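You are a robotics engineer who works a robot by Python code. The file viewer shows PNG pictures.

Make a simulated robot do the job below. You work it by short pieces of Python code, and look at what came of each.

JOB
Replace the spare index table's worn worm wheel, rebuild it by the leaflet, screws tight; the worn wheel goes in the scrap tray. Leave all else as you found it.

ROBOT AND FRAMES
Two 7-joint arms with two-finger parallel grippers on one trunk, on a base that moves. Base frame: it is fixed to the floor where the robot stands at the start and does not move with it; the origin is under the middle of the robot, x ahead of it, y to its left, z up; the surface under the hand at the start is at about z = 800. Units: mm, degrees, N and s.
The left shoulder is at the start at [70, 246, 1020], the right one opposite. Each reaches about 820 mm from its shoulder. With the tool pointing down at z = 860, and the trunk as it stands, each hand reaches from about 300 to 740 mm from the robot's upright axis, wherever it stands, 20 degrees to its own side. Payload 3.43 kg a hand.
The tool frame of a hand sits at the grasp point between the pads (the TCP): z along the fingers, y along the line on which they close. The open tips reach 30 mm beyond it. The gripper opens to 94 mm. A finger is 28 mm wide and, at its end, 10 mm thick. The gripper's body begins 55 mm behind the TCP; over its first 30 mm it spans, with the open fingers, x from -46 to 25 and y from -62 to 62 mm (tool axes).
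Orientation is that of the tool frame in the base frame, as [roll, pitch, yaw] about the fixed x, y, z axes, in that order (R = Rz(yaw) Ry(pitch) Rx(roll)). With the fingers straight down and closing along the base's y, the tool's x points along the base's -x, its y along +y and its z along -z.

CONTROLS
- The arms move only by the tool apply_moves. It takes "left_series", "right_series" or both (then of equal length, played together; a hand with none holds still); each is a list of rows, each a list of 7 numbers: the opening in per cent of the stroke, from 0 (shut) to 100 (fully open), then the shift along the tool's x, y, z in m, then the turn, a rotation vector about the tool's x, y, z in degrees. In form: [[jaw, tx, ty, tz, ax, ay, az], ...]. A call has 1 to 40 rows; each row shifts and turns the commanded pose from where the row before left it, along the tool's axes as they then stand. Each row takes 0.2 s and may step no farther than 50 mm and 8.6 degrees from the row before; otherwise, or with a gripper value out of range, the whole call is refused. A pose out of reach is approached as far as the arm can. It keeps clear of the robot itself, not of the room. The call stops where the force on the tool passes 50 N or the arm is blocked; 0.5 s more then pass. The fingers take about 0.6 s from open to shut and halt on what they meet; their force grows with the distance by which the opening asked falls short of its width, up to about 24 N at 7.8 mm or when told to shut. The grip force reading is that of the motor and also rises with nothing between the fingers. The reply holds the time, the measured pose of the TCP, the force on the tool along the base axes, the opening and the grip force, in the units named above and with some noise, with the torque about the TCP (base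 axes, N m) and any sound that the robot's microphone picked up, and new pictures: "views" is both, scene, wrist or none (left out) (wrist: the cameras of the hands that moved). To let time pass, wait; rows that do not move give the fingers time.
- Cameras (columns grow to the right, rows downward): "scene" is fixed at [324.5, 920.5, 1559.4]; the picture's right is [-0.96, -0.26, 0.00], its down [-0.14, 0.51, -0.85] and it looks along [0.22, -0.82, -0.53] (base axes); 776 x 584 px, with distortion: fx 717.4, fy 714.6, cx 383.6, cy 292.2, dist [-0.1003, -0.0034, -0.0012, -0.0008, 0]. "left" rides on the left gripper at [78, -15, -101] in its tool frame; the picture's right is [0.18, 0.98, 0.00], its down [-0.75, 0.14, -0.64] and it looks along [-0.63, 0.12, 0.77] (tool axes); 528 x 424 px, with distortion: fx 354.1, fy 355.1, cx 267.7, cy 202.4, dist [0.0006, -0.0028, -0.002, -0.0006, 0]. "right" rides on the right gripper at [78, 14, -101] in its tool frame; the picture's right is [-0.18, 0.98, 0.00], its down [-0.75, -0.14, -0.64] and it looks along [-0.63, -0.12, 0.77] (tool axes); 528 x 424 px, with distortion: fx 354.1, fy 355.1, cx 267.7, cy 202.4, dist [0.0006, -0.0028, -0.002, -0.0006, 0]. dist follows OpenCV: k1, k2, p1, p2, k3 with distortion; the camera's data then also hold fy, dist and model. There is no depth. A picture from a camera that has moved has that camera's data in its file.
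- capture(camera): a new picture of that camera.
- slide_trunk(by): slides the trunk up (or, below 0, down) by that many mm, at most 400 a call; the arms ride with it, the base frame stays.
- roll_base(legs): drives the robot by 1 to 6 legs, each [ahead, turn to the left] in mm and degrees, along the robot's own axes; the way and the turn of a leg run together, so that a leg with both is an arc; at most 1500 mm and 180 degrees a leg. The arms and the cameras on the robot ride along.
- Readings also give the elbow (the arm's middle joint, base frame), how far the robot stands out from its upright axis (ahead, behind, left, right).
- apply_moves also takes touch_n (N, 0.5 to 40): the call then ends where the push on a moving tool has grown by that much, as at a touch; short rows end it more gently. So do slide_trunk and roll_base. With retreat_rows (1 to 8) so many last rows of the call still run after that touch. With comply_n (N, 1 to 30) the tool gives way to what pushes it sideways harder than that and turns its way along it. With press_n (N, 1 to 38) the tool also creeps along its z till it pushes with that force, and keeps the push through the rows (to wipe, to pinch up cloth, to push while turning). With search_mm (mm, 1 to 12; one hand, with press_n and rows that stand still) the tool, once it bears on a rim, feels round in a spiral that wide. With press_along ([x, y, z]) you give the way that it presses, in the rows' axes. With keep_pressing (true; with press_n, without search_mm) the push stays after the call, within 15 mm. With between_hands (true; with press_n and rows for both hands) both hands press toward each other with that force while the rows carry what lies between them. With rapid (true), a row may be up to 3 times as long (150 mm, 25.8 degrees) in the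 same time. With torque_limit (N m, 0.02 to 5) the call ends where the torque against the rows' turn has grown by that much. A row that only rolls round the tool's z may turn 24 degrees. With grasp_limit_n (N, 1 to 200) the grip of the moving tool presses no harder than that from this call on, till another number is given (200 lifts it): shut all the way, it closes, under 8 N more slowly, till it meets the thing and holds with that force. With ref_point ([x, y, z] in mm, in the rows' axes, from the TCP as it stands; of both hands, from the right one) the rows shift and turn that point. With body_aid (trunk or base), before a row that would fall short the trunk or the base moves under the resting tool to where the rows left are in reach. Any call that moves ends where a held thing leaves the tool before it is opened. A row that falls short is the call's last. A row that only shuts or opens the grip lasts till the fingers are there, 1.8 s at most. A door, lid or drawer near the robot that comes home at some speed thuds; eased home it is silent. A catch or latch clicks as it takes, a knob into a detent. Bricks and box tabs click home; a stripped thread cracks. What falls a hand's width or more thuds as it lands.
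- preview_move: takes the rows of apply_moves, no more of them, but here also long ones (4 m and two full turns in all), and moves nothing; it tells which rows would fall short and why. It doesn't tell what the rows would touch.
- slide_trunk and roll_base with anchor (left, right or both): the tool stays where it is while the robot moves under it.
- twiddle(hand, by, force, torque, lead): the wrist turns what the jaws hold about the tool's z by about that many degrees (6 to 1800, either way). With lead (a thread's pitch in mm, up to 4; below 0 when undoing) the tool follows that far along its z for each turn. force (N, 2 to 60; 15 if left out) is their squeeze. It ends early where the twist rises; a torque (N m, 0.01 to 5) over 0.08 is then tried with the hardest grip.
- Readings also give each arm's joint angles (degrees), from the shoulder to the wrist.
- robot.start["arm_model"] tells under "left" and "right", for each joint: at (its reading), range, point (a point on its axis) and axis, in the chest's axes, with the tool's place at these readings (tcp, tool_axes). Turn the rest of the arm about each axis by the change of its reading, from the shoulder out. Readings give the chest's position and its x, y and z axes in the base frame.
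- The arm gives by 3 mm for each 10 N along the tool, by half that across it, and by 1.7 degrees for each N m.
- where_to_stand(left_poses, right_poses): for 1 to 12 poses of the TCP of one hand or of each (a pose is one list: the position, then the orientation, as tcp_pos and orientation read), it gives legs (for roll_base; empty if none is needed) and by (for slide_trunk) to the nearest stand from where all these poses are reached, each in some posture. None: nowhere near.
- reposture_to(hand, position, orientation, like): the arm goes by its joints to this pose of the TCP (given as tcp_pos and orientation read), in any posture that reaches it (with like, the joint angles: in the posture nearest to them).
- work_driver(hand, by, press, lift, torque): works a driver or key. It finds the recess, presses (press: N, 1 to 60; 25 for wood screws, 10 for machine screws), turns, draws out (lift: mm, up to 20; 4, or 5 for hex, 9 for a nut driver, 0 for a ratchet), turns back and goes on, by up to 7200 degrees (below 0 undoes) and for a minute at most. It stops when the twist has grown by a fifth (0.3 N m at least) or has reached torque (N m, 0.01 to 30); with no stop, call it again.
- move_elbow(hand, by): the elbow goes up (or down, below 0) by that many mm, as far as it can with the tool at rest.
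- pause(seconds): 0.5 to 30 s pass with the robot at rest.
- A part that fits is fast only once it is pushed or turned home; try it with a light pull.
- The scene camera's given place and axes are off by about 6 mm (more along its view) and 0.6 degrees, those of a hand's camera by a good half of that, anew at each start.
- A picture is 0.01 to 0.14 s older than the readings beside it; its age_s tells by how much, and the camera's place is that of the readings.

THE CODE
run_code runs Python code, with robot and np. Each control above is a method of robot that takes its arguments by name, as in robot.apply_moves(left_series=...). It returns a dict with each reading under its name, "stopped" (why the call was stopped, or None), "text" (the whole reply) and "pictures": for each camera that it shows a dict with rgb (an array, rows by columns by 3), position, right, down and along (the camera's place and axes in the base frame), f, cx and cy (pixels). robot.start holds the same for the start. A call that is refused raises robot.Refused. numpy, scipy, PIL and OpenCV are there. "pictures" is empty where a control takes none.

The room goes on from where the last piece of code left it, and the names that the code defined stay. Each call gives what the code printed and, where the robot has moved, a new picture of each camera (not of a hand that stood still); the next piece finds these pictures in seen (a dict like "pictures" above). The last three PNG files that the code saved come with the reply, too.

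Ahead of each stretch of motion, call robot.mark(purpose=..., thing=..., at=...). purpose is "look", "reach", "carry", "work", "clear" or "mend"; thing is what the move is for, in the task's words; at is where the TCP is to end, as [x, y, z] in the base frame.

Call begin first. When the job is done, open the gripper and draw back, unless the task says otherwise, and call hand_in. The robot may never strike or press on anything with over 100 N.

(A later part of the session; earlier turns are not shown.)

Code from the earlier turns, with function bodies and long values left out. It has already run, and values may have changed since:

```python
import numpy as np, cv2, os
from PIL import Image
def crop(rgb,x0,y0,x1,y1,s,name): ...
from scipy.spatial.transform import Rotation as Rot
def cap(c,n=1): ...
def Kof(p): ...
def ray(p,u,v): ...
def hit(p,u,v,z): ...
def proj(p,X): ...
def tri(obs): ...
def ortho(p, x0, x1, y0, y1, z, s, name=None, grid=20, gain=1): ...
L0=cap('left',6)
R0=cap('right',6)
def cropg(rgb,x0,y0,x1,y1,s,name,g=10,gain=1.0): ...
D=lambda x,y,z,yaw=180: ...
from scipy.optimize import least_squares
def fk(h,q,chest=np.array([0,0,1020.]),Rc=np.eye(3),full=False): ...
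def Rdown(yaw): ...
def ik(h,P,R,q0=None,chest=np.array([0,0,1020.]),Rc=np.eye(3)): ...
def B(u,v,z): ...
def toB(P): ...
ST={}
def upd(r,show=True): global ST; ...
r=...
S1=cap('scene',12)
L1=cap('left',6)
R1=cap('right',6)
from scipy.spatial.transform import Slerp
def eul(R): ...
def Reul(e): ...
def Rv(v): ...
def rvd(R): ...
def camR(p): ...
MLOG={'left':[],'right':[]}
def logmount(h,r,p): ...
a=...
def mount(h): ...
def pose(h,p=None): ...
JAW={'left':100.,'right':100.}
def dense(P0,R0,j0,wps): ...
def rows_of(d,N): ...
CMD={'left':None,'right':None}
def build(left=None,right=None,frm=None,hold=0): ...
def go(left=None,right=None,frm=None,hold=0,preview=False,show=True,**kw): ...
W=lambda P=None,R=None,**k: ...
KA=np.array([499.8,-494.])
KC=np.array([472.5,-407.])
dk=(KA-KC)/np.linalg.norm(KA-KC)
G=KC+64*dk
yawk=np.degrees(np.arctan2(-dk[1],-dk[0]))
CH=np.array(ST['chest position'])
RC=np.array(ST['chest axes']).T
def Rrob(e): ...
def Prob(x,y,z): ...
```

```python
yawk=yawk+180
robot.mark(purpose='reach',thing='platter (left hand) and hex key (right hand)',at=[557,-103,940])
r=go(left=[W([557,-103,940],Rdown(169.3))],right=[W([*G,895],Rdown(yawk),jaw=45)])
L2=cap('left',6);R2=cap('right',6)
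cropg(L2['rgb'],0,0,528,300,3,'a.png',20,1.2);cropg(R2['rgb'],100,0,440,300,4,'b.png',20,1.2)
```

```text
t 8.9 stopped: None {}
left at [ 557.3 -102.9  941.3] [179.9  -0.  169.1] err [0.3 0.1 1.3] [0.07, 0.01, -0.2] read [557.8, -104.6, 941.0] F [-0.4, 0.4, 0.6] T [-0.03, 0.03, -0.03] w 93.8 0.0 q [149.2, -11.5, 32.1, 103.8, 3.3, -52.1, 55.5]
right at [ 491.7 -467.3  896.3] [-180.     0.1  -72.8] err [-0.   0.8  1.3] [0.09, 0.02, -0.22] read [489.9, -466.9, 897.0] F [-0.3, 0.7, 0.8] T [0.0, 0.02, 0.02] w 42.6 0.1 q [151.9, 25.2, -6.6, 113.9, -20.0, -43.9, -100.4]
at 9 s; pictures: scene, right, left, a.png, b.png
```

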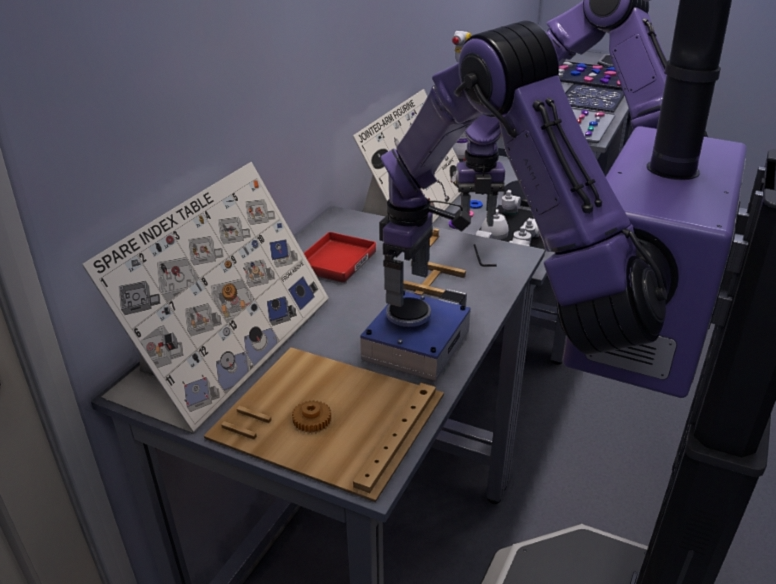

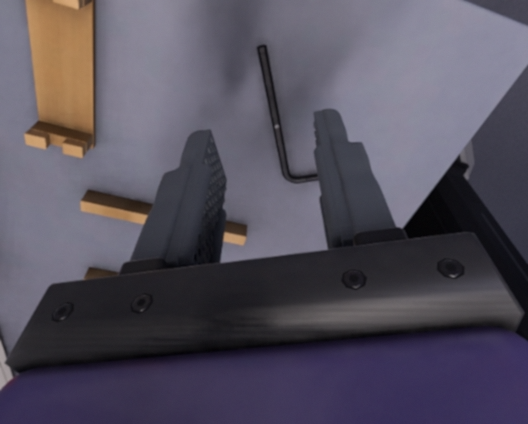

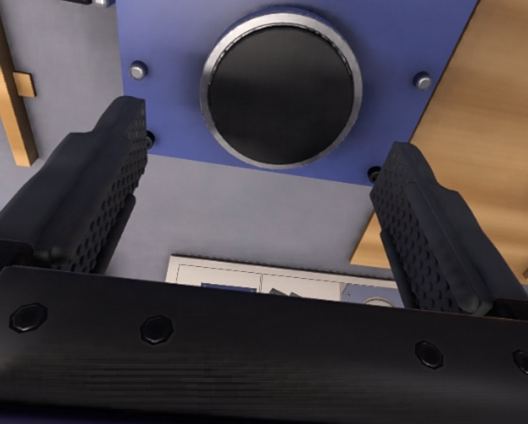

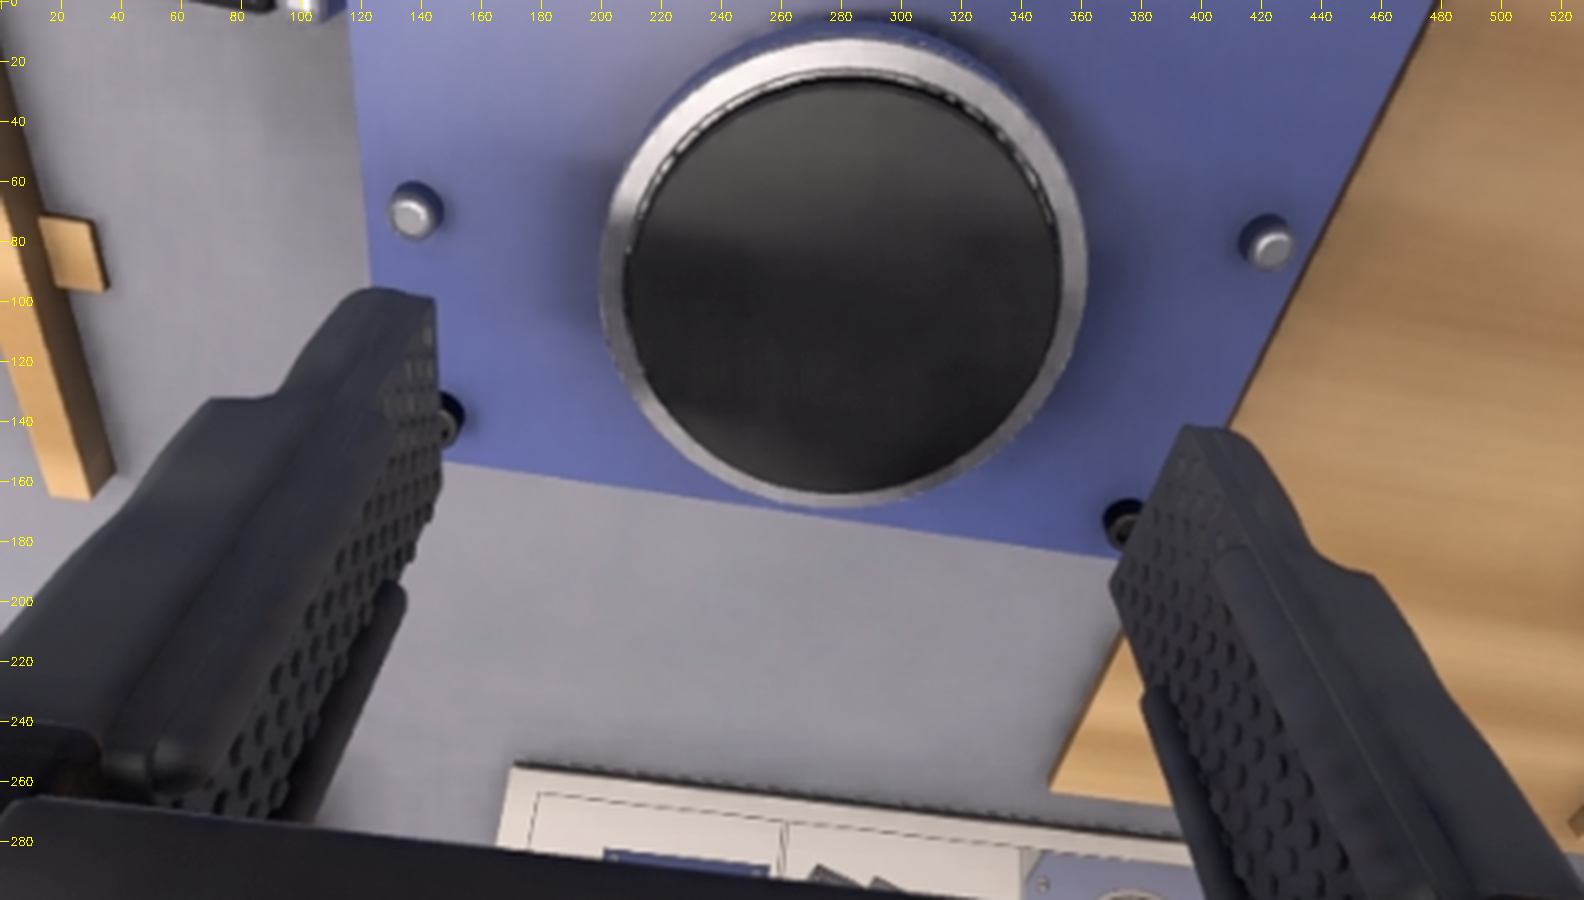

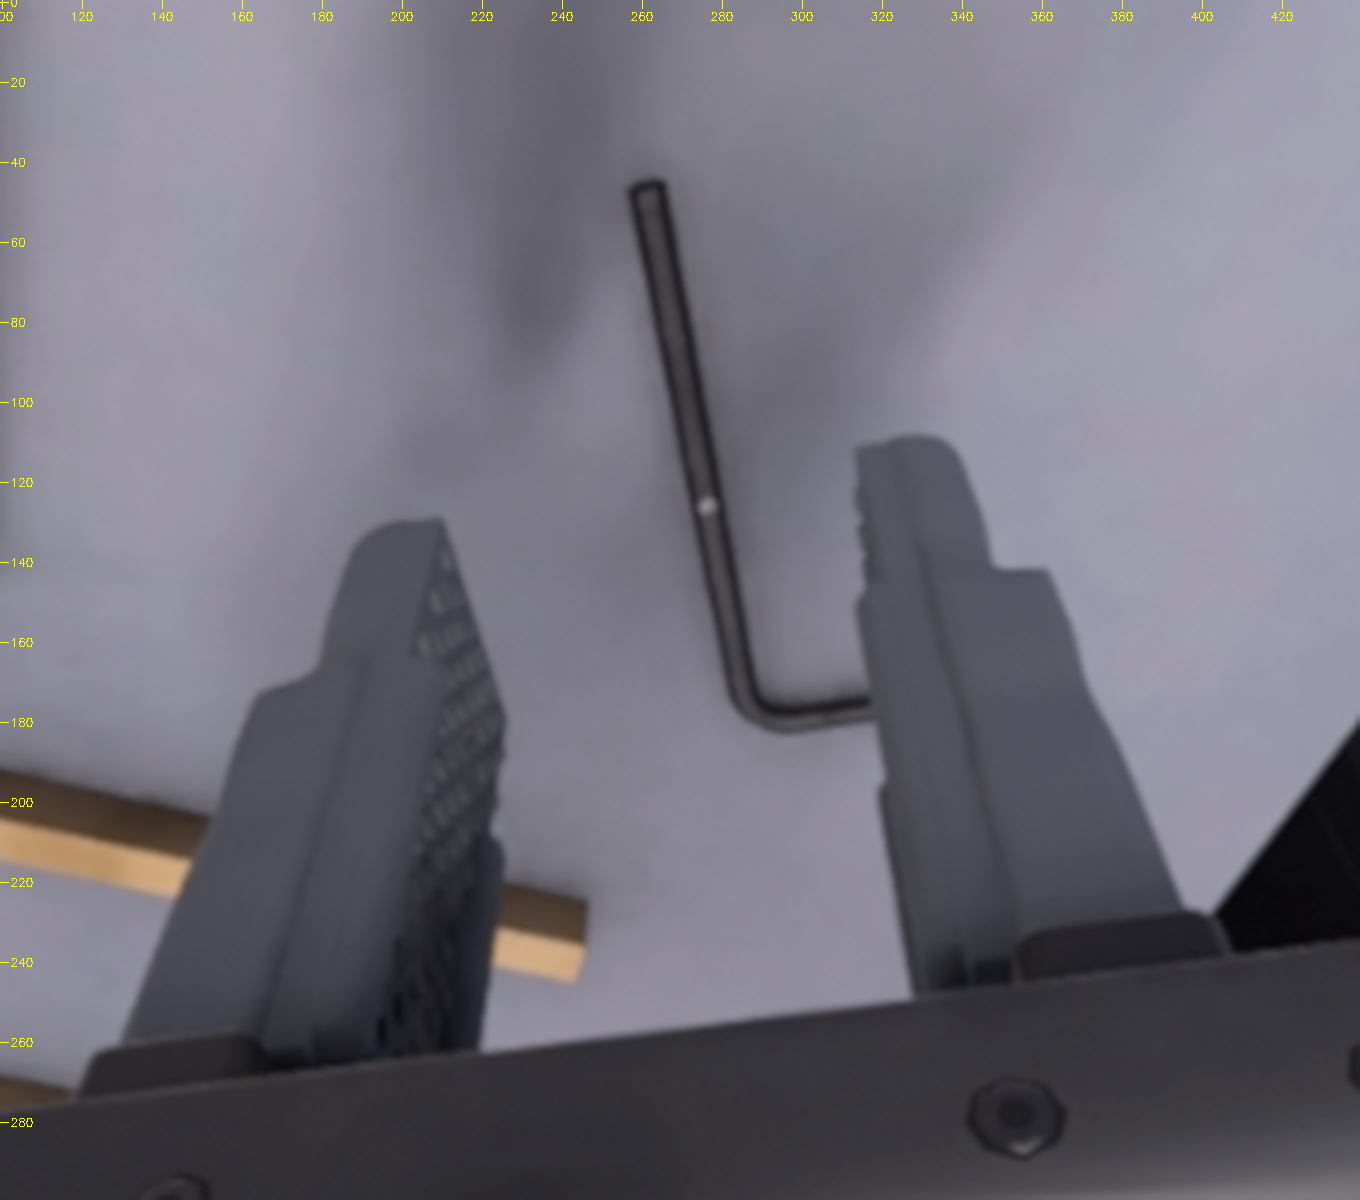

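```python
PIC=dict(S1=S1,L0=L0,L1=L1,L2=L2,R0=R0,R1=R1,R2=R2)
def patches(items,name,hw=12,s=10,cols=6,gain=1.4):
    tiles=[]
    for it in items:
        pn,lab,u,v=it;p=PIC[pn];u0,v0=int(round(u)),int(round(v))
        im=cv2.copyMakeBorder(p['rgb'],60,60,60,60,cv2.BORDER_CONSTANT)[v0-hw+60:v0+hw+61,u0-hw+60:u0+hw+61]
        a=cv2.resize(im,None,fx=s,fy=s,interpolation=cv2.INTER_CUBIC);a=np.ascontiguousarray(np.clip(255*(a/255.)**(1/gain),0,255).astype(np.uint8))
        c=(int((u-u0+hw+.5)*s),int((v-v0+hw+.5)*s));cv2.drawMarker(a,c,(255,0,0),cv2.MARKER_CROSS,10,1)
        cv2.putText(a,f'{pn} {lab} {u:.1f},{v:.1f}',(2,12),0,.42,(255,255,0),1);cv2.rectangle(a,(0,0),(a.shape[1]-1,a.shape[0]-1),(0,0,0),1);tiles.append(a)
    while len(tiles)%cols: tiles.append(np.zeros_like(tiles[0]))
    Image.fromarray(np.vstack([np.hstack(tiles[i:i+cols]) for i in range(0,len(tiles),cols)])).save(name)
OBS=[('L2','pinR',136.5,71.7),('L2','pinL',423.5,82.5),('R0','pinR',461.5,92),('S1','pinR',422.3,296.3),('S1','pinL',399.7,340.3),
('L1','FL',296.5,36.5),('L1','FR',91,3),('S1','FL',368.3,330.7),('S1','FR',402,291.5),('R0','FR',449.3,129),('L0','NL',149,43.3),('S1','NL',432.8,348.5),
('L0','bd',157.5,240),('L1','bd',302.5,164),('L2','bd',349,263),('S1','bd',290,347),
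('R0','kA',131,81),('R1','kA',220.5,17),('R2','kA',261.2,46.5),('S1','kA',474,244),
('R0','h1',353.5,58),('R0','h2',338,160.5),('R1','h2',466,68),('L2','h2',30,166),('S1','h2',392.5,280),('R0','h3',253.3,58),('R2','h3',246.2,236),('S1','h3',465.7,270),
('R0','h4',255.5,160.5),('R1','h4',364.5,86),('R2','h4',80.5,203),('S1','h4',413,257.7)]
patches(OBS,'a.png')
FO=[('L2','fn-',144.3,99.3),('L2','ff-',147,161),('L2','fn+',394.7,141.5),('L2','ff+',369.3,195),('R0','fn-',153.3,139),('R0','ff-',174.7,187.5),('R0','fn+',377,101),('R0','ff+',376.5,160),('R2','fn-',210.2,129),('R2','ff-',226,179),('R2','fn+',313.3,111.3)]
patches(FO,'b.png',gain=1.8)
```

```text
at 9 s; pictures: a.png, b.png
```

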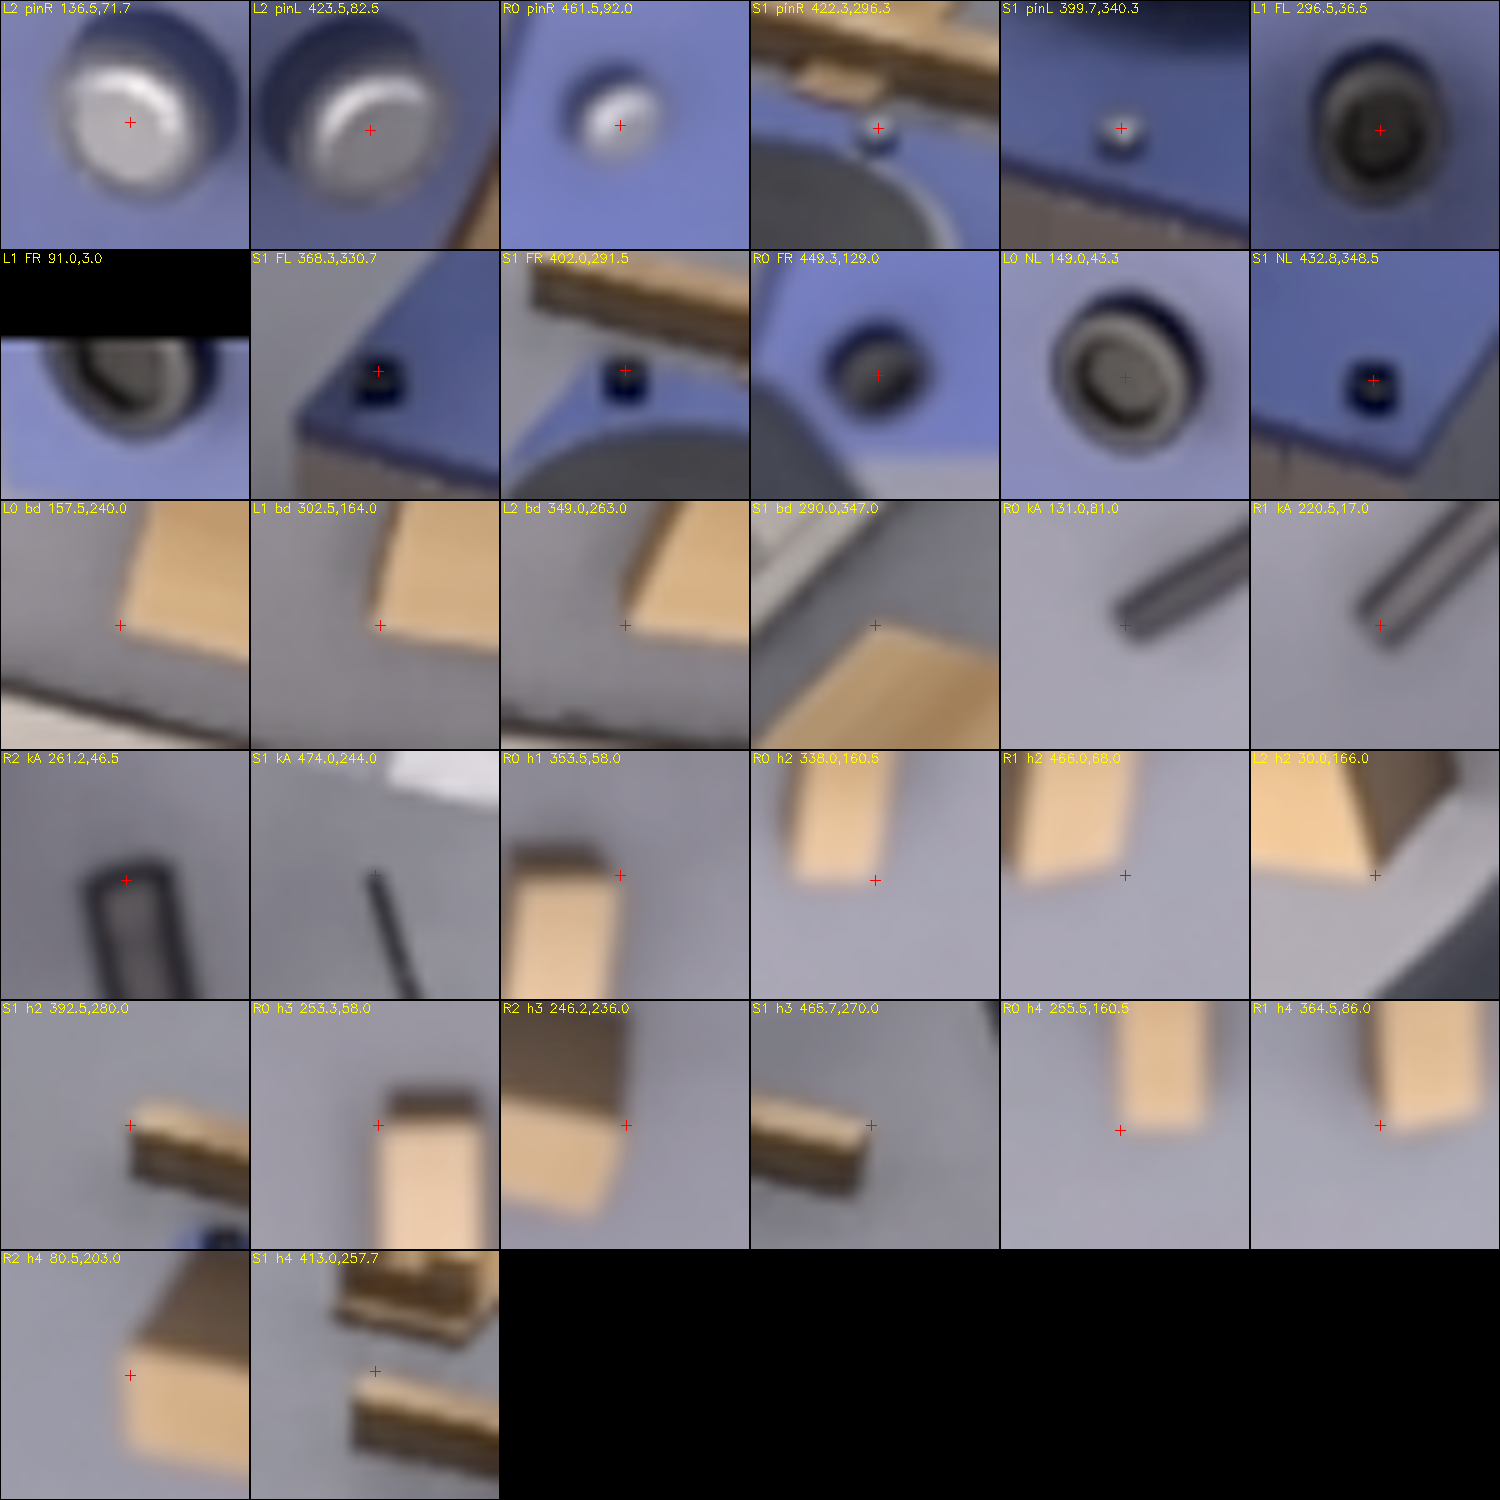

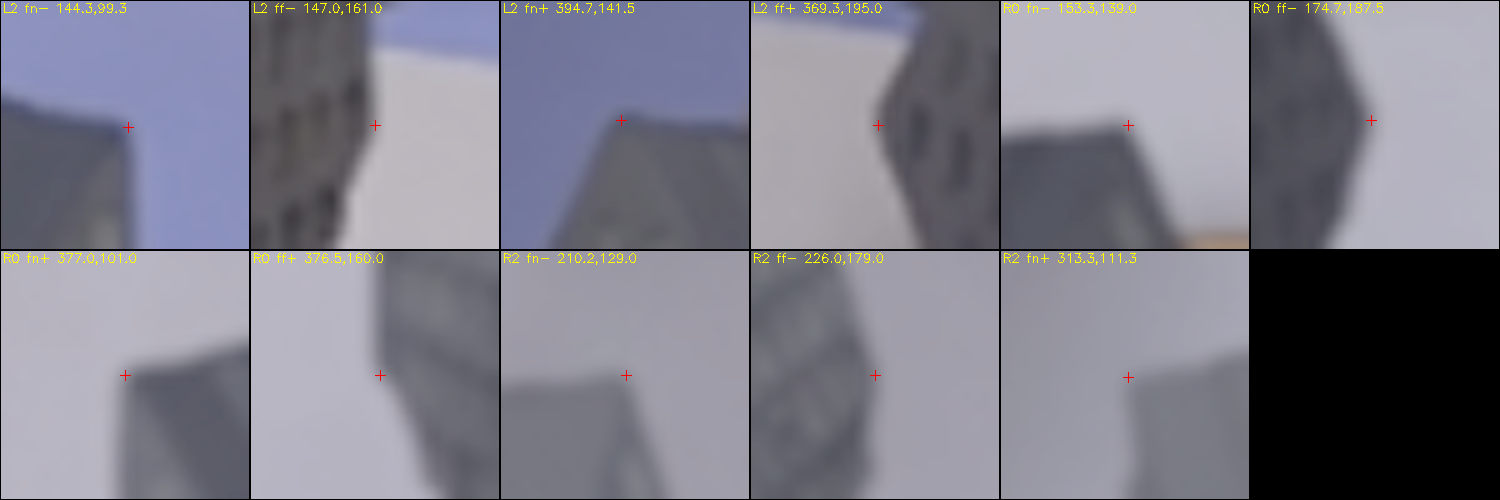

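```python
def fix(lst,pn,lab,du,dv):
    for i,o in enumerate(lst):
        if o[0]==pn and o[1]==lab: lst[i]=(pn,lab,o[2]+du,o[3]+dv)
fix(OBS,'L2','pinR',-.2,.3);fix(OBS,'L2','pinL',0,.3);fix(OBS,'L1','FL',-.3,.2);fix(OBS,'L1','FR',-.3,-.7);fix(OBS,'L0','NL',-.4,.4);fix(OBS,'R0','FR',0,.3);fix(OBS,'L1','bd',-.3,.2);fix(OBS,'L0','bd',-.2,.2);fix(OBS,'L2','bd',0,.2);fix(OBS,'S1','bd',0,-.2)
fix(OBS,'R1','kA',-.8,.6);fix(OBS,'R2','kA',0,-1);fix(OBS,'R0','kA',0,.2);fix(OBS,'R0','h1',0,.2);fix(OBS,'R0','h2',0,.3);fix(OBS,'R1','h2',-.4,-1);fix(OBS,'L2','h2',.2,.6);fix(OBS,'R0','h3',.2,0);fix(OBS,'R2','h3',0,-.4);fix(OBS,'S1','h3',0,-.2);fix(OBS,'R1','h4',.5,1.2);fix(OBS,'R2','h4',-.5,-2.7);fix(OBS,'S1','h4',-.3,.2)
fix(FO,'L2','fn+',-.6,-.3);fix(FO,'L2','ff+',-.3,-.6);fix(FO,'R2','ff-',0,-.5)
WID=dict(L2=93.8,R0=94.1,R2=42.6)
CAMN={'S':'scene','L':'left','R':'right'}
COR={c:np.zeros(6) for c in CAMN.values()};B0=np.zeros(3)
def corr(p,cam,c=None,b0=None):
    c=COR[cam] if c is None else c
    R=camR(p);q=dict(p);pos=p['position']+R@c[:3];R=R@Rv(c[3:])
    if b0 is not None:
        Z=Rv([0,0,b0[2]]);pos=Z@(pos-[550,-100,0])+[550+b0[0],-100+b0[1],0];R=Z@R
    q['position']=pos;q['right'],q['down'],q['along']=R.T;return q
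def PC(n): return corr(PIC[n],CAMN[n[0]],None,B0 if n in('L0','R0') else None)
def projf(p,X):
    X=np.atleast_2d(X);Y=(X-p['position'])@np.array([p['right'],p['down'],p['along']]).T
    a=Y[:,0]/Y[:,2];b=Y[:,1]/Y[:,2];r2=a*a+b*b;k1,k2,p1,p2,k3=p['dist'];f=1+k1*r2+k2*r2*r2
    return np.stack([(a*f+2*p1*a*b+p2*(r2+2*a*a))*p['f']+p['cx'],(b*f+p1*(r2+2*b*b)+2*p2*a*b)*p['fy']+p['cy']],1)
PT={}
def BA(extra=None,verbose=True):
    global B0,FG
    names=sorted({o[1] for o in OBS});pn=sorted({o[0] for o in OBS}|{o[0] for o in FO})
    X0=[PT[n] if n in PT else tri([(PIC[o[0]],o[2],o[3]) for o in OBS if o[1]==n])[0] for n in names]
    TP={n:pose(CAMN[n[0]],PIC[n]) for n in pn if n[0]!='S'}
    def un(x): return dict(scene=x[:6],left=x[6:12],right=x[12:18]),x[18:21],x[21:24],dict(zip(names,x[24:].reshape(-1,3)))
    def f(x,parts=False):
        c,b0,fg,X=un(x);Q={n:corr(PIC[n],CAMN[n[0]],c[CAMN[n[0]]],b0 if n in('L0','R0') else None) for n in pn}
        r1=[(projf(Q[o[0]],X[o[1]])[0]-o[2:4]) for o in OBS];r2=[]
        for o in FO:
            P,R=TP[o[0]];Y=P+R@[fg[0]*(1 if o[1][1]=='n' else -1),(WID[o[0]]/2+fg[2])*(1 if o[1][2]=='+' else -1),fg[1]]
            r2.append(projf(corr(PIC[o[0]],CAMN[o[0][0]],c[CAMN[o[0][0]]]),Y)[0]-o[2:4])
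        if parts: return r1,r2
        wt=np.array([.4 if o[0][0]=='S' else .7 for o in OBS])[:,None]
        return np.r_[(np.array(r1)/wt).ravel(),np.ravel(r2)/.7,c['scene']/[5,5,8,.5,.5,.5],c['left']/[2.5,2.5,3.5,.3,.3,.3],c['right']/[2.5,2.5,3.5,.3,.3,.3],b0/[2,2,.3],(fg-[13,30,0])/[2,.5,1],extra(X) if extra else []]
    s=least_squares(f,np.r_[COR['scene'],COR['left'],COR['right'],B0,13,30,0,np.ravel(X0)],loss='soft_l1',f_scale=1.5)
    c,B0,FG,X=un(s.x);COR.update(c);PT.update(X)
    if verbose:
        for k in c: print(k,np.round(c[k],2).tolist())
        print('b0',B0,'finger',FG,'cost',s.cost)
        r1,r2=f(s.x,True)
        print('big res',[(o[0],o[1],np.round(r,1).tolist()) for o,r in zip(OBS+FO,r1+r2) if np.abs(r).max()>.8])
        for n in names: print(n,X[n],toB(X[n]))
BA()
```

```text
scene [2.5, 0.64, 3.11, 0.19, 0.01, 0.24]
left [-0.05, -2.85, 9.69, 0.02, -0.11, 0.18]
right [0.08, 1.06, -5.85, 0.2, 0.22, -0.26]
b0 [0.4 0.6 0.1] finger [13.5 29.9  0.8] cost 16.387381283129535
big res [('R0', 'ff+', [-0.4, -2.8]), ('R2', 'ff-', [0.2, 1.2])]
FL [609.5 -37.9 855.9] [605.9  75.9 855.9]
FR [ 584.2 -174.   856.3] [606.3 -62.5 856.3]
NL [493.3 -14.4 857.1] [487.4  77.5 857.1]
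bd [750.9 -24.4 804.8] [742.4 115.4 804.8]
h1 [ 445.6 -292.1  999.3] [ 492.1 -204.3  999.3]
h2 [ 630.1 -280.6  812.7] [ 671.3 -158.7  812.7]
h3 [ 494.2 -357.5  812.9] [ 552.  -259.5  812.9]
h4 [ 611.3 -378.9  813.7] [ 671.  -258.8  813.7]
kA [ 497.5 -491.6  803.3] [ 580.1 -390.7  803.3]
pinL [551.6 -23.7 856.5] [546.4  79.1 856.5]
pinR [ 545.2 -168.2  855.9] [567.  -64.1 855.9]
at 9 s; pictures: none, as the robot has not moved
```

```python
FO=[o for o in FO if not(o[0]=='R0' and o[1]=='ff+')];OBS=[o for o in OBS if o[1]!='h1'];PT.pop('h1');BA()
from scipy.ndimage import map_coordinates,gaussian_filter
def circ(c,r,n=72,a0=0,a1=360,R=np.eye(3)):
    a=np.radians(np.linspace(a0,a1,n,endpoint=(a1-a0)<360));return np.array(c,float)+r*np.stack([np.cos(a),np.sin(a),0*a],1)@R.T
def edges(p,uv,nrm,wd=3,sign=0,ch=None):
    f=p.get('f32',p['rgb']).astype(float);g=f.mean(2) if ch is None else f@np.array(ch,float)
    t=np.arange(-wd,wd+.01,.1);out=[];st=[]
    for a,n in zip(uv,nrm):
        tg=np.array([-n[1],n[0]]);pr=np.mean([map_coordinates(g,[(a[1]+k*tg[1]+t*n[1]),(a[0]+k*tg[0]+t*n[0])],order=1,mode='nearest') for k in(-.7,0,.7)],0)
        d=gaussian_filter(pr,6,order=1,mode='nearest');d=np.abs(d) if sign==0 else d*sign;i=np.argmax(d);out.append(a+t[i]*n);st.append(d[i]*10 if 1<i<len(t)-2 and 1<a[0]<g.shape[1]-2 and 1<a[1]<g.shape[0]-2 else 0)
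    return np.array(out),np.array(st)
def cedges(p,c,r,a0=0,a1=360,n=60,wd=3,sign=0,ch=None,mn=2,R=np.eye(3)):
    uv=projf(p,circ(c,r,n,a0,a1,R));t=projf(p,circ(c,r,n,a0+.1,a1+.1,R))-uv;nr=np.stack([t[:,1],-t[:,0]],1);nr/=np.linalg.norm(nr,axis=1)[:,None]
    nr*=np.sign(np.sum(nr*(uv-projf(p,np.array(c,float))),1))[:,None]
    e,s=edges(p,uv,nr,wd,sign,ch);return e[s>mn]
def hits(p,uv,z):
    xy=cv2.undistortPoints(np.array(uv,float).reshape(-1,1,2),Kof(p),np.array(p['dist'],float))[:,0];d=xy[:,:1]*p['right']+xy[:,1:]*p['down']+p['along']
    return p['position']+d*((z-p['position'][2])/d[:,2])[:,None]
def cfit(pe,c,r,fixz=True,fixr=False):
    def f(x):
        z=c[2] if fixz else x[2];rr=r if fixr else x[3]
        return np.concatenate([(np.linalg.norm(hits(p,e,z)[:,:2]-x[:2],axis=1)-rr)*p['f']/np.linalg.norm(p['position']-c) for p,e in pe]+[1e-4*(x[2:]-[c[2],r])])
    s=least_squares(f,[*c,r],loss='soft_l1',f_scale=.3);return s.x[:3],s.x[3],np.std(s.fun)
def over(p,curves,box,s,name=None,gain=1.3,pts=None,g=20):
    x0,y0,x1,y1=[int(b) for b in box];x0=max(x0,0);y0=max(y0,0);a=cropg(p['rgb'],x0,y0,x1,y1,s,None,g,gain)
    for i,C in enumerate(curves):
        uv=(projf(p,C)-[x0,y0]+.5)*s
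        for u,v in uv: cv2.circle(a,(int(u),int(v)),1,[(255,0,0),(0,255,0),(0,255,255),(255,0,255)][i%4],-1)
    if pts is not None:
        for u,v in (np.array(pts)-[x0,y0]+.5)*s: cv2.circle(a,(int(u),int(v)),1,(255,255,0),-1)
    if name: Image.fromarray(a).save(name)
    return a
def stack(ims,name):
    h=max(i.shape[0] for i in ims);Image.fromarray(np.hstack([cv2.copyMakeBorder(i,0,h-i.shape[0],0,4,cv2.BORDER_CONSTANT) for i in ims])).save(name)
l2,s1=PC('L2'),PC('S1')
print(tri([(l2,281,95),(s1,408.7,308.3)]))
c=np.array([555.5,-99.5,871.]);r_=30
c,r_,sd=cfit([(l2,np.array([[281,26],[208,97],[353,93],[277,164],[230,44],[335,46]]))],c,r_);print(c,r_)
for it in range(3):
    pe=[(p,cedges(p,c,r_,sign=1,wd=2.5)) for p in(l2,s1)];c,r_,sd=cfit(pe,c,r_,fixz=False);print('pad',c,r_,sd)
stack([over(l2,[circ(c,r_),circ(c-[0,0,2],35),circ(c-[0,0,10],35)],(180,0,380,190),4),over(s1,[circ(c,r_),circ(c-[0,0,2],35),circ(c-[0,0,10],35)],(375,285,445,340),11,g=10)],'a.png')
r2=PC('R2')
for uv in ((261.2,45.5),(276.3,126),(283.5,168),(300,179),(316,176.5)): print(hit(r2,*uv,802.5))
print(hit(PC('R0'),182.7,5.5,802.5),hit(s1,496,265,802.5))
```

```text
scene [2.4, 0.43, 2.44, 0.18, 0.01, 0.24]
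left [-0.07, -2.91, 9.83, 0.0, -0.1, 0.18]
right [0.14, 1.33, -5.86, 0.25, 0.2, -0.19]
b0 [0.3 0.6 0.2] finger [13.4 30.   0.8] cost 11.333788495695902
big res []
FL [609.6 -37.9 855.8] [606.   76.  855.8]
FR [ 584.3 -173.9  856.3] [606.4 -62.4 856.3]
NL [493.3 -14.4 857. ] [487.4  77.5 857. ]
bd [751.1 -24.3 804.7] [742.6 115.5 804.7]
h2 [ 630.3 -280.5  812.7] [ 671.4 -158.6  812.7]
h3 [ 494.2 -357.4  812.9] [ 552.  -259.4  812.9]
h4 [ 611.4 -378.9  813.5] [ 671.1 -258.8  813.5]
kA [ 497.4 -491.5  803.3] [ 580.  -390.6  803.3]
pinL [551.7 -23.8 856.4] [546.5  79.1 856.4]
pinR [ 545.3 -168.2  855.9] [567.1 -64.  855.9]
(array([552.2, -96.7, 872.9]), [array([-0.2,  3.8]), array([0.9, 0.5])])
[555.4 -96.8 871. ] 34.81418244418675
pad [554.6 -96.8 873. ] 34.530343331311734 0.6193177599984429
pad [554.6 -96.8 873. ] 34.56410695968363 0.6526392149700144
pad [554.5 -96.8 873. ] 34.58406461973386 0.6453246664864164
[ 497.5 -491.3  802.5]
[ 483.1 -445.2  802.5]
[ 474.  -414.6  802.5]
[ 461.2 -406.8  802.5]
[ 450.6 -410.2  802.5]
[ 438.8 -413.9  802.5] [ 437.8 -412.   802.5]
at 9 s; pictures: a.png
```

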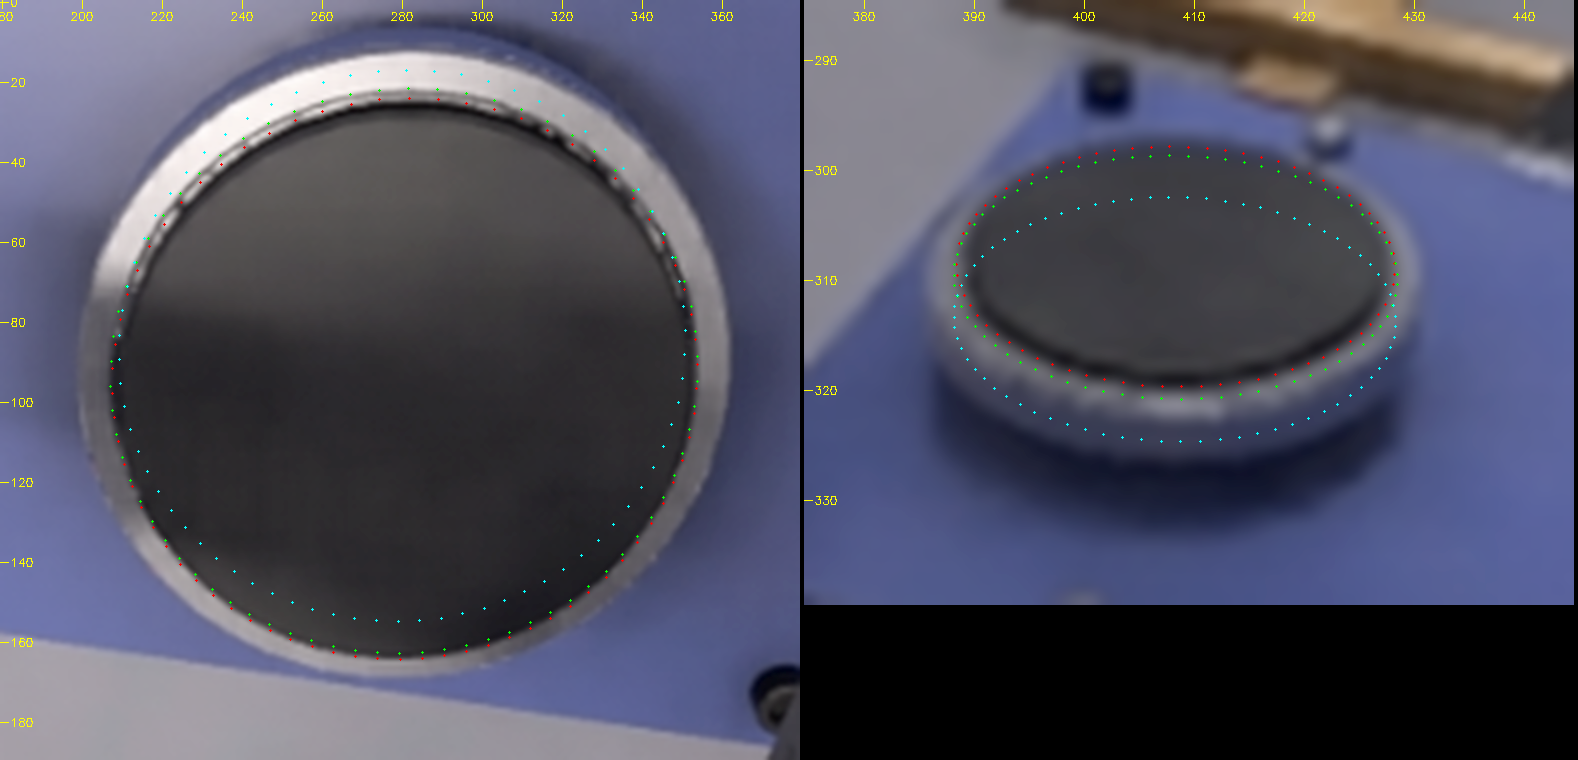

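```python
KC=np.array([470.7,-403.8]);dk=np.array([.293,-.956]);G=KC+66*dk;yawk=-72.96
PLAT=np.array([554.5,-96.8])
robot.mark(purpose='reach',thing='platter (left hand) and hex key (right hand)',at=[554.5,-96.8,890])
r=go(left=[W([*PLAT,915],Rdown(169.3),b=12),W([*PLAT,890],v=80)],right=[W([*G,860],Rdown(yawk),jaw=25,b=12),W([*G,837],v=80)],views='none')
L3=cap('left',4);R3=cap('right',4);PIC.update(L3=L3,R3=R3)
robot.mark(purpose='reach',thing='hex key',at=[*G,831])
P,R=pose('right')
r=go(right=[W(P-[0,0,11],v=10)],touch_n=3,views='none');print(r['text'])
stack([over(PC('L3'),[circ([*PLAT,874],34),circ([*PLAT,871.5],38.5)],(100,0,440,300),3),over(PC('R3'),[np.linspace([*KC,802.5],[*(KC+91.5*dk),802.5],30)],(180,40,380,300),3)],'a.png')
```

```text
t 10.5 stopped: None {}
left at [555.  -97.1 888.9] [-180.     0.   169.6] err [ 0.5 -0.3 -1.1] [-0.01, -0.02, 0.31] read [555.0, -95.6, 890.5] F [0.8, -0.4, -0.4] T [0.0, 0.0, -0.01] w 93.8 0.0 q [142.7, -12.6, 30.7, 105.1, -3.7, -43.8, 56.8]
right at [ 489.1 -468.6  836. ] [179.9   0.  -72.9] err [-1.  -1.7 -1. ] [-0.01, 0.07, 0.08] read [488.9, -466.9, 837.5] F [0.2, -0.1, -0.4] T [0.02, 0.0, -0.03] w 23.7 0.1 q [141.5, 25.4, -5.6, 112.0, -24.6, -34.5, -101.3]
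t 12.3 stopped: stopped in row 6 (right hand): the force on the tool changed by as much as was asked; the commanded pose now lies on the row's line, as far along as the tool got {}
right at [ 489.4 -467.7  829. ] [179.9   0.  -72.9] err [0.4 0.9 4. ] [0.01, 0.0, -0.04] read [488.6, -468.1, 830.9] F [-0.1, 0.1, -0.2] T [0.04, -0.01, -0.01] w 23.8 0.3 q [140.3, 25.5, -5.4, 111.5, -25.0, -33.6, -101.4]
time_s: 12.3
left_tcp_pos: [555.0, -95.3, 890.4]
left_orientation: [180.0, 0.0, 169.6]
left_ft_force: [0.2, -0.1, 0.4]
left_torque: [-0.01, 0.01, -0.01]
left_grip_width: 93.8
left_grip_force: 0.1
left_joint angles: [142.8, -12.7, 30.7, 105.2, -3.7, -43.8, 56.8]
left_elbow: [416.1, 86.5, 1329.7]
right_tcp_pos: [488.6, -468.1, 830.9]
right_orientation: [180.0, 0.1, -72.9]
right_ft_force: [-0.1, 0.1, -0.2]
right_torque: [0.04, -0.01, -0.01]
right_grip_width: 23.8
right_grip_force: 0.3
right_joint angles: [140.3, 25.5, -5.4, 111.5, -25.0, -33.6, -101.4]
right_elbow: [308.4, -442.5, 1302.5]
right joints allow a turn about the tool's z of: [340.0, -110.0]
trunk travel left (down, up): [-700.0, 140.0]
robot x, y, heading: [130.8, -24.7, -11.8]
stands out: [496.0, 272.0, 311.0, 460.0]
chest position: [131.2, -23.1, 1119.2]
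chest axes: [[0.9781, -0.2082, 0.0], [0.2082, 0.9781, 0.0], [0.0, 0.0, 1.0]]
stopped in row 6 (right hand): the force on the tool changed by as much as was asked; the commanded pose now lies on the row's line, as far along as the tool got
at 12 s; pictures: scene, right, left, a.png
```

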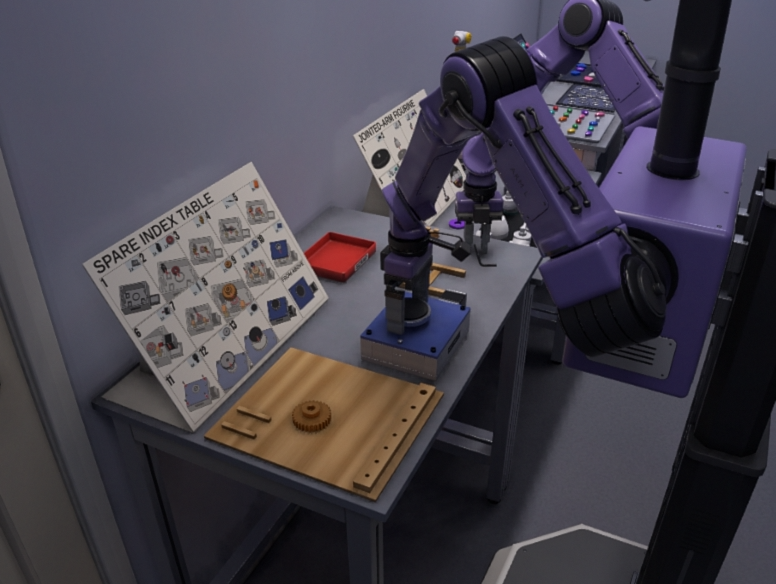

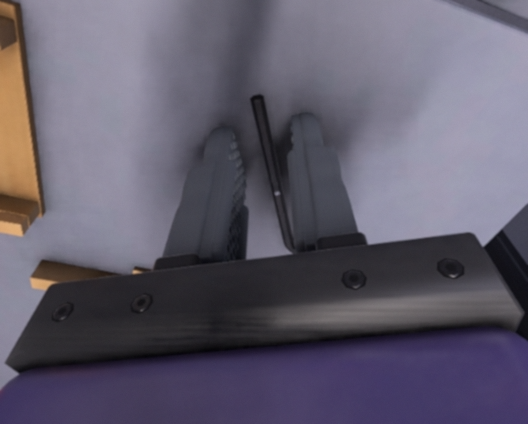

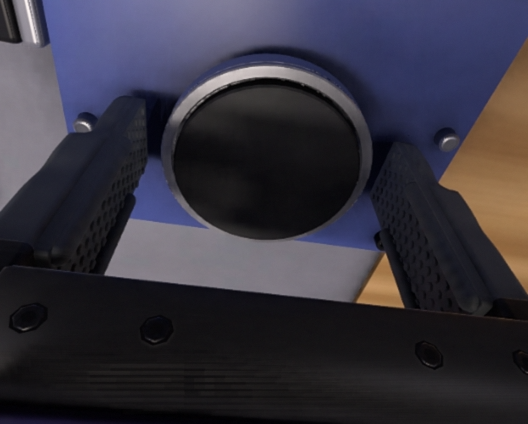

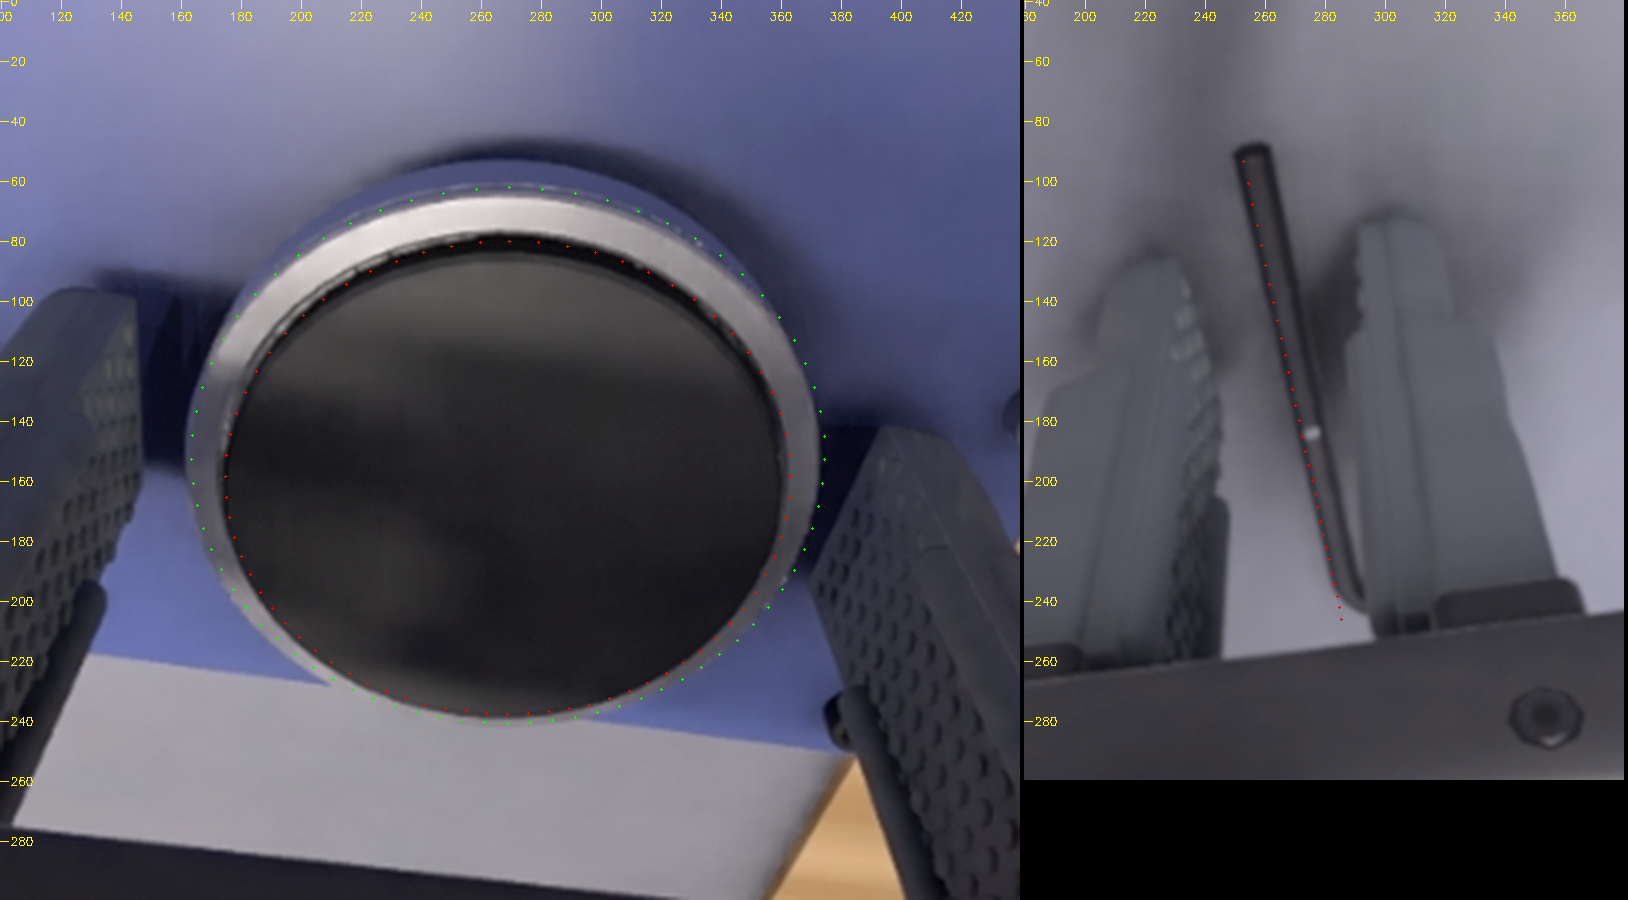

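```python
Rc=Rv([0,0,-12.02]);ch=np.array([131,-23.7,1120.])
for h,q,rd,cm in [('left',[155.8,-5.8,24.7,97.4,12.9,-68.5,46.8],[615.3,-58,1028.2],pose('left',L1)[0]),('left',[149.2,-11.5,32.1,103.8,3.3,-52.1,55.5],[557.8,-104.6,941],pose('left',L2)[0]),('left',[142.7,-12.6,30.7,105.1,-3.7,-43.8,56.8],[555,-95.6,890.5],pose('left',L3)[0]),('left',ST['left_joint angles'],ST['left_tcp_pos'],pose('left')[0]),
 ('right',[164.0,-7.3,-19.6,105.4,34.0,-73.5,-3.1],[515.2,-450.1,1068.7],pose('right',R1)[0]),('right',[151.9,25.2,-6.6,113.9,-20.0,-43.9,-100.4],[489.9,-466.9,897],pose('right',R2)[0]),('right',[141.5,25.4,-5.6,112.0,-24.6,-34.5,-101.3],[488.9,-466.9,837.5],pose('right',R3)[0]),('right',ST['right_joint angles'],ST['right_tcp_pos'],pose('right')[0])]:
    P,R=fk(h,q,ch,Rc);print(h,P,np.round(eul(R),2).tolist(),'read-fk',rd-P,'cam-fk',cm-P)
print(seen['left']['position'],robot.capture(camera='left')['pictures']['left']['position'],L3['position'])
```

```text
left [ 613.2  -58.3 1030.4] [-179.98, 0.05, 168.0] read-fk [ 2.1  0.3 -2.2] cam-fk [ 0.1 -0.  -1.5]
left [ 556.9 -103.7  941.2] [-180.0, 0.05, 169.09] read-fk [ 0.9 -0.9 -0.2] cam-fk [0.4 0.8 0. ]
left [553.6 -97.2 889.9] [-179.91, 0.0, 169.61] read-fk [1.4 1.6 0.6] cam-fk [ 1.4  0.1 -0.9]
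left [553.2 -96.8 889.8] [179.95, 0.02, 169.53] read-fk [1.8 1.5 0.6] cam-fk [ 1.8 -0.1 -1. ]
right [ 513.2 -449.5 1070. ] [-179.99, -0.06, 167.98] read-fk [ 2.  -0.6 -1.3] cam-fk [ 2.2 -0.6 -1.3]
right [ 489.9 -467.7  897.1] [179.99, -0.0, -72.95] read-fk [-0.   0.8 -0.1] cam-fk [ 1.7  0.5 -0.7]
right [ 487.8 -467.   836.8] [179.87, 0.14, -72.85] read-fk [1.1 0.1 0.7] cam-fk [ 1.3 -1.6 -0.8]
right [ 488.6 -467.4  830.6] [180.0, 0.15, -72.91] read-fk [ 0.  -0.7  0.3] cam-fk [ 0.8 -0.3 -1.6]
[475.6 -97.2 989.8] [475.6 -97.2 989.8] [475.6 -97.4 989.9]
at 12 s; pictures: none, as the robot has not moved
```

```python
RCH=Rv([0,0,-12.02]);CH0=np.array([132.2,-23.6,1119.7]);MOFF=np.array([0,0,.7])
def meas(h,q,rd,ro,p):
    dz=140-ST.get('trunk travel left (down, up)',[0,140])[1]
    P,R=fk(h,q,CH0+[0,0,dz],RCH);Pc,Rcm=pose(h,p);Pc=Pc+MOFF
    Pm=.6*P+.2*np.array(rd)+.2*Pc;Rm=Rv(.3*rvd(Rcm@R.T)+(.3*rvd(Reul(ro)@R.T) if ro is not None else 0))@R
    u,s,vt=np.linalg.svd(Rm);return Pm,u@vt,(np.array(rd)-P)*.5+(Pc-P)*.5
MT={h:mount(h) for h in('left','right')}
def mount(h): return MT[h]
def setcam(h,p,P,R):
    t,Rm=mount(h);p=dict(p);p['position']=P+R@t;p['right'],p['down'],p['along']=(R@Rm).T;p['tool']=(P.copy(),R.copy());return p
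for n,q,rd in [('L1',[155.8,-5.8,24.7,97.4,12.9,-68.5,46.8],[615.3,-58,1028.2]),('L2',[149.2,-11.5,32.1,103.8,3.3,-52.1,55.5],[557.8,-104.6,941]),('L3',[142.75,-12.65,30.7,105.15,-3.7,-43.8,56.8],[555,-95.6,890.5]),('R1',[164.0,-7.3,-19.6,105.4,34.0,-73.5,-3.1],[515.2,-450.1,1068.7]),('R2',[151.9,25.2,-6.6,113.9,-20.0,-43.9,-100.4],[489.9,-466.9,897]),('R3',[141.5,25.4,-5.6,112.0,-24.6,-34.5,-101.3],[488.9,-466.9,837.5])]:
    h=CAMN[n[0]];P,R,_=meas(h,q,rd,None,PIC[n]);PIC[n]=setcam(h,PIC[n],P,R)
EST={};VAR={};MEAS={}
def sense(r,pred=None,hands=('left','right')):
    upd(r,False)
    for h in hands:
        p=robot.capture(camera=h)['pictures'][h];P,R,d=meas(h,r[h+'_joint angles'],r[h+'_tcp_pos'],r[h+'_orientation'],p);MEAS[h]=(P,R,d)
        pr=(pred or {}).get(h)
        if pr is None or np.linalg.norm(P-pr[0])>2.0 or np.linalg.norm(rvd(R@pr[1].T))>.5: EST[h]=(P,R);VAR[h]=.15
        else:
            v=VAR[h]+pr[2];k=v/(v+.15);EST[h]=(pr[0]+k*(P-pr[0]),Rv(k*rvd(R@pr[1].T))@pr[1]);VAR[h]=(1-k)*v
sense(ST)
def build(left=None,right=None,frm=None,hold=0):
    ds={}
    for h,w in (('left',left),('right',right)):
        if w:
            P0,R0=(frm or {}).get(h) or EST[h];ds[h]=dense(P0,R0,JAW[h],w)
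    N=max(int(np.ceil(d[0][-1]/.2)) for d in ds.values());out={}
    for h,d in ds.items():
        rw=rows_of(d,N);rw+=[[rw[-1][0],0,0,0,0,0,0]]*hold;out[h+'_series']=rw
    return out,ds
STD=('time_s','stopped','text','pictures','trunk travel left (down, up)','robot x, y, heading','stands out','chest position','chest axes')
def rep(r,hands):
    print('t',r['time_s'],'stopped:',r['stopped'],{k:r[k] for k in r if k not in STD and not k.startswith(('left_','right_')) and 'joints allow' not in k})
    for h in hands:
        P,R=EST[h];print(' ',h,P,eul(R),'meas-est',MEAS[h][0]-P,'F',r[h+'_ft_force'],'T',r[h+'_torque'],'w',r[h+'_grip_width'],r[h+'_grip_force'],'q',r[h+'_joint angles'])
def go(left=None,right=None,frm=None,hold=0,preview=False,show=True,**kw):
    out,ds=build(left,right,frm,hold)
    if preview:
        r=robot.preview_move(**out);print(len(list(out.values())[0]),'rows:',r['text']);return r
    r=robot.apply_moves(**out,**kw);pred={h:(*EST[h],.01) for h in EST}
    for h,d in ds.items():
        JAW[h]=out[h+'_series'][-1][0];pred[h]=None if (r['stopped'] or 'press_n' in kw or 'comply_n' in kw) else (d[1][-1],d[2][-1],.06)
    sense(r,pred)
    if show: rep(r,ds)
    return r
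def raw(left=None,right=None,keep=True,**kw):
    out={h+'_series':w for h,w in(('left',left),('right',right)) if w};r=robot.apply_moves(**out,**kw);pred={h:(*EST[h],.01) for h in EST}
    for k,w in out.items():
        h=k[:-7];JAW[h]=w[-1][0];P,R=EST[h]
        for x in w: P=P+R@np.array(x[1:4])*1000;R=R@Rv(x[4:7])
        pred[h]=(P,R,.04) if keep and not r['stopped'] and 'press_n' not in kw and 'comply_n' not in kw and 'ref_point' not in kw else None
    sense(r,pred);rep(r,[k[:-7] for k in out]);return r
def snap(h,n=4):
    c=h[0].upper();i=1+max(int(k[1:]) for k in PIC if k[0]==c);p=cap(h,n)
    PIC[c+str(i)]=p if h=='scene' else setcam(h,p,*EST[h]);print('pic',c+str(i));return PC(c+str(i))
print(EST)
robot.mark(purpose='reach',thing='platter (left hand) and hex key (right hand)',at=[554.5,-96.8,890])
r=raw(left=[[0,0,0,0,0,0,0]]*2,right=[[22,0,0,-.0005,0,0,0],[0,0,0,0,0,0,0]],hold=None) if False else raw(left=[[70,0,0,0,0,0,0],[0,0,0,0,0,0,0],[0,0,0,0,0,0,0]],right=[[15,0,0,-.0005,0,0,0],[0,0,0,0,0,0,0],[0,0,0,0,0,0,0]])
```

```text
{'left': (array([554.6, -96.5, 889.7]), array([[-1. ,  0.2,  0. ],
       [ 0.2,  1. ,  0. ],
       [-0. ,  0. , -1. ]])), 'right': (array([ 489.5, -467.5,  830.3]), array([[ 0.3, -1. , -0. ],
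       [-1. , -0.3,  0. ],
       [-0. ,  0. , -1. ]]))}
t 13.5 stopped: None {}
  left [554.7 -96.6 889.6] [180.    0.  169.6] meas-est [ 0.1 -0.1 -0.1] F [0.2, 0.2, 0.8] T [0.01, 0.02, -0.01] w 76.6 23.8 q [142.7, -12.7, 30.7, 105.1, -3.7, -43.8, 56.8]
  right [ 489.6 -467.3  830.8] [180.    0.1 -72.9] meas-est [ 0.1  0.2 -0. ] F [0.2, 0.1, -1.0] T [-0.03, -0.01, -0.03] w 4.7 24.3 q [140.4, 25.4, -5.4, 111.6, -25.1, -33.5, -101.3]
at 14 s; pictures: scene, right, left
```

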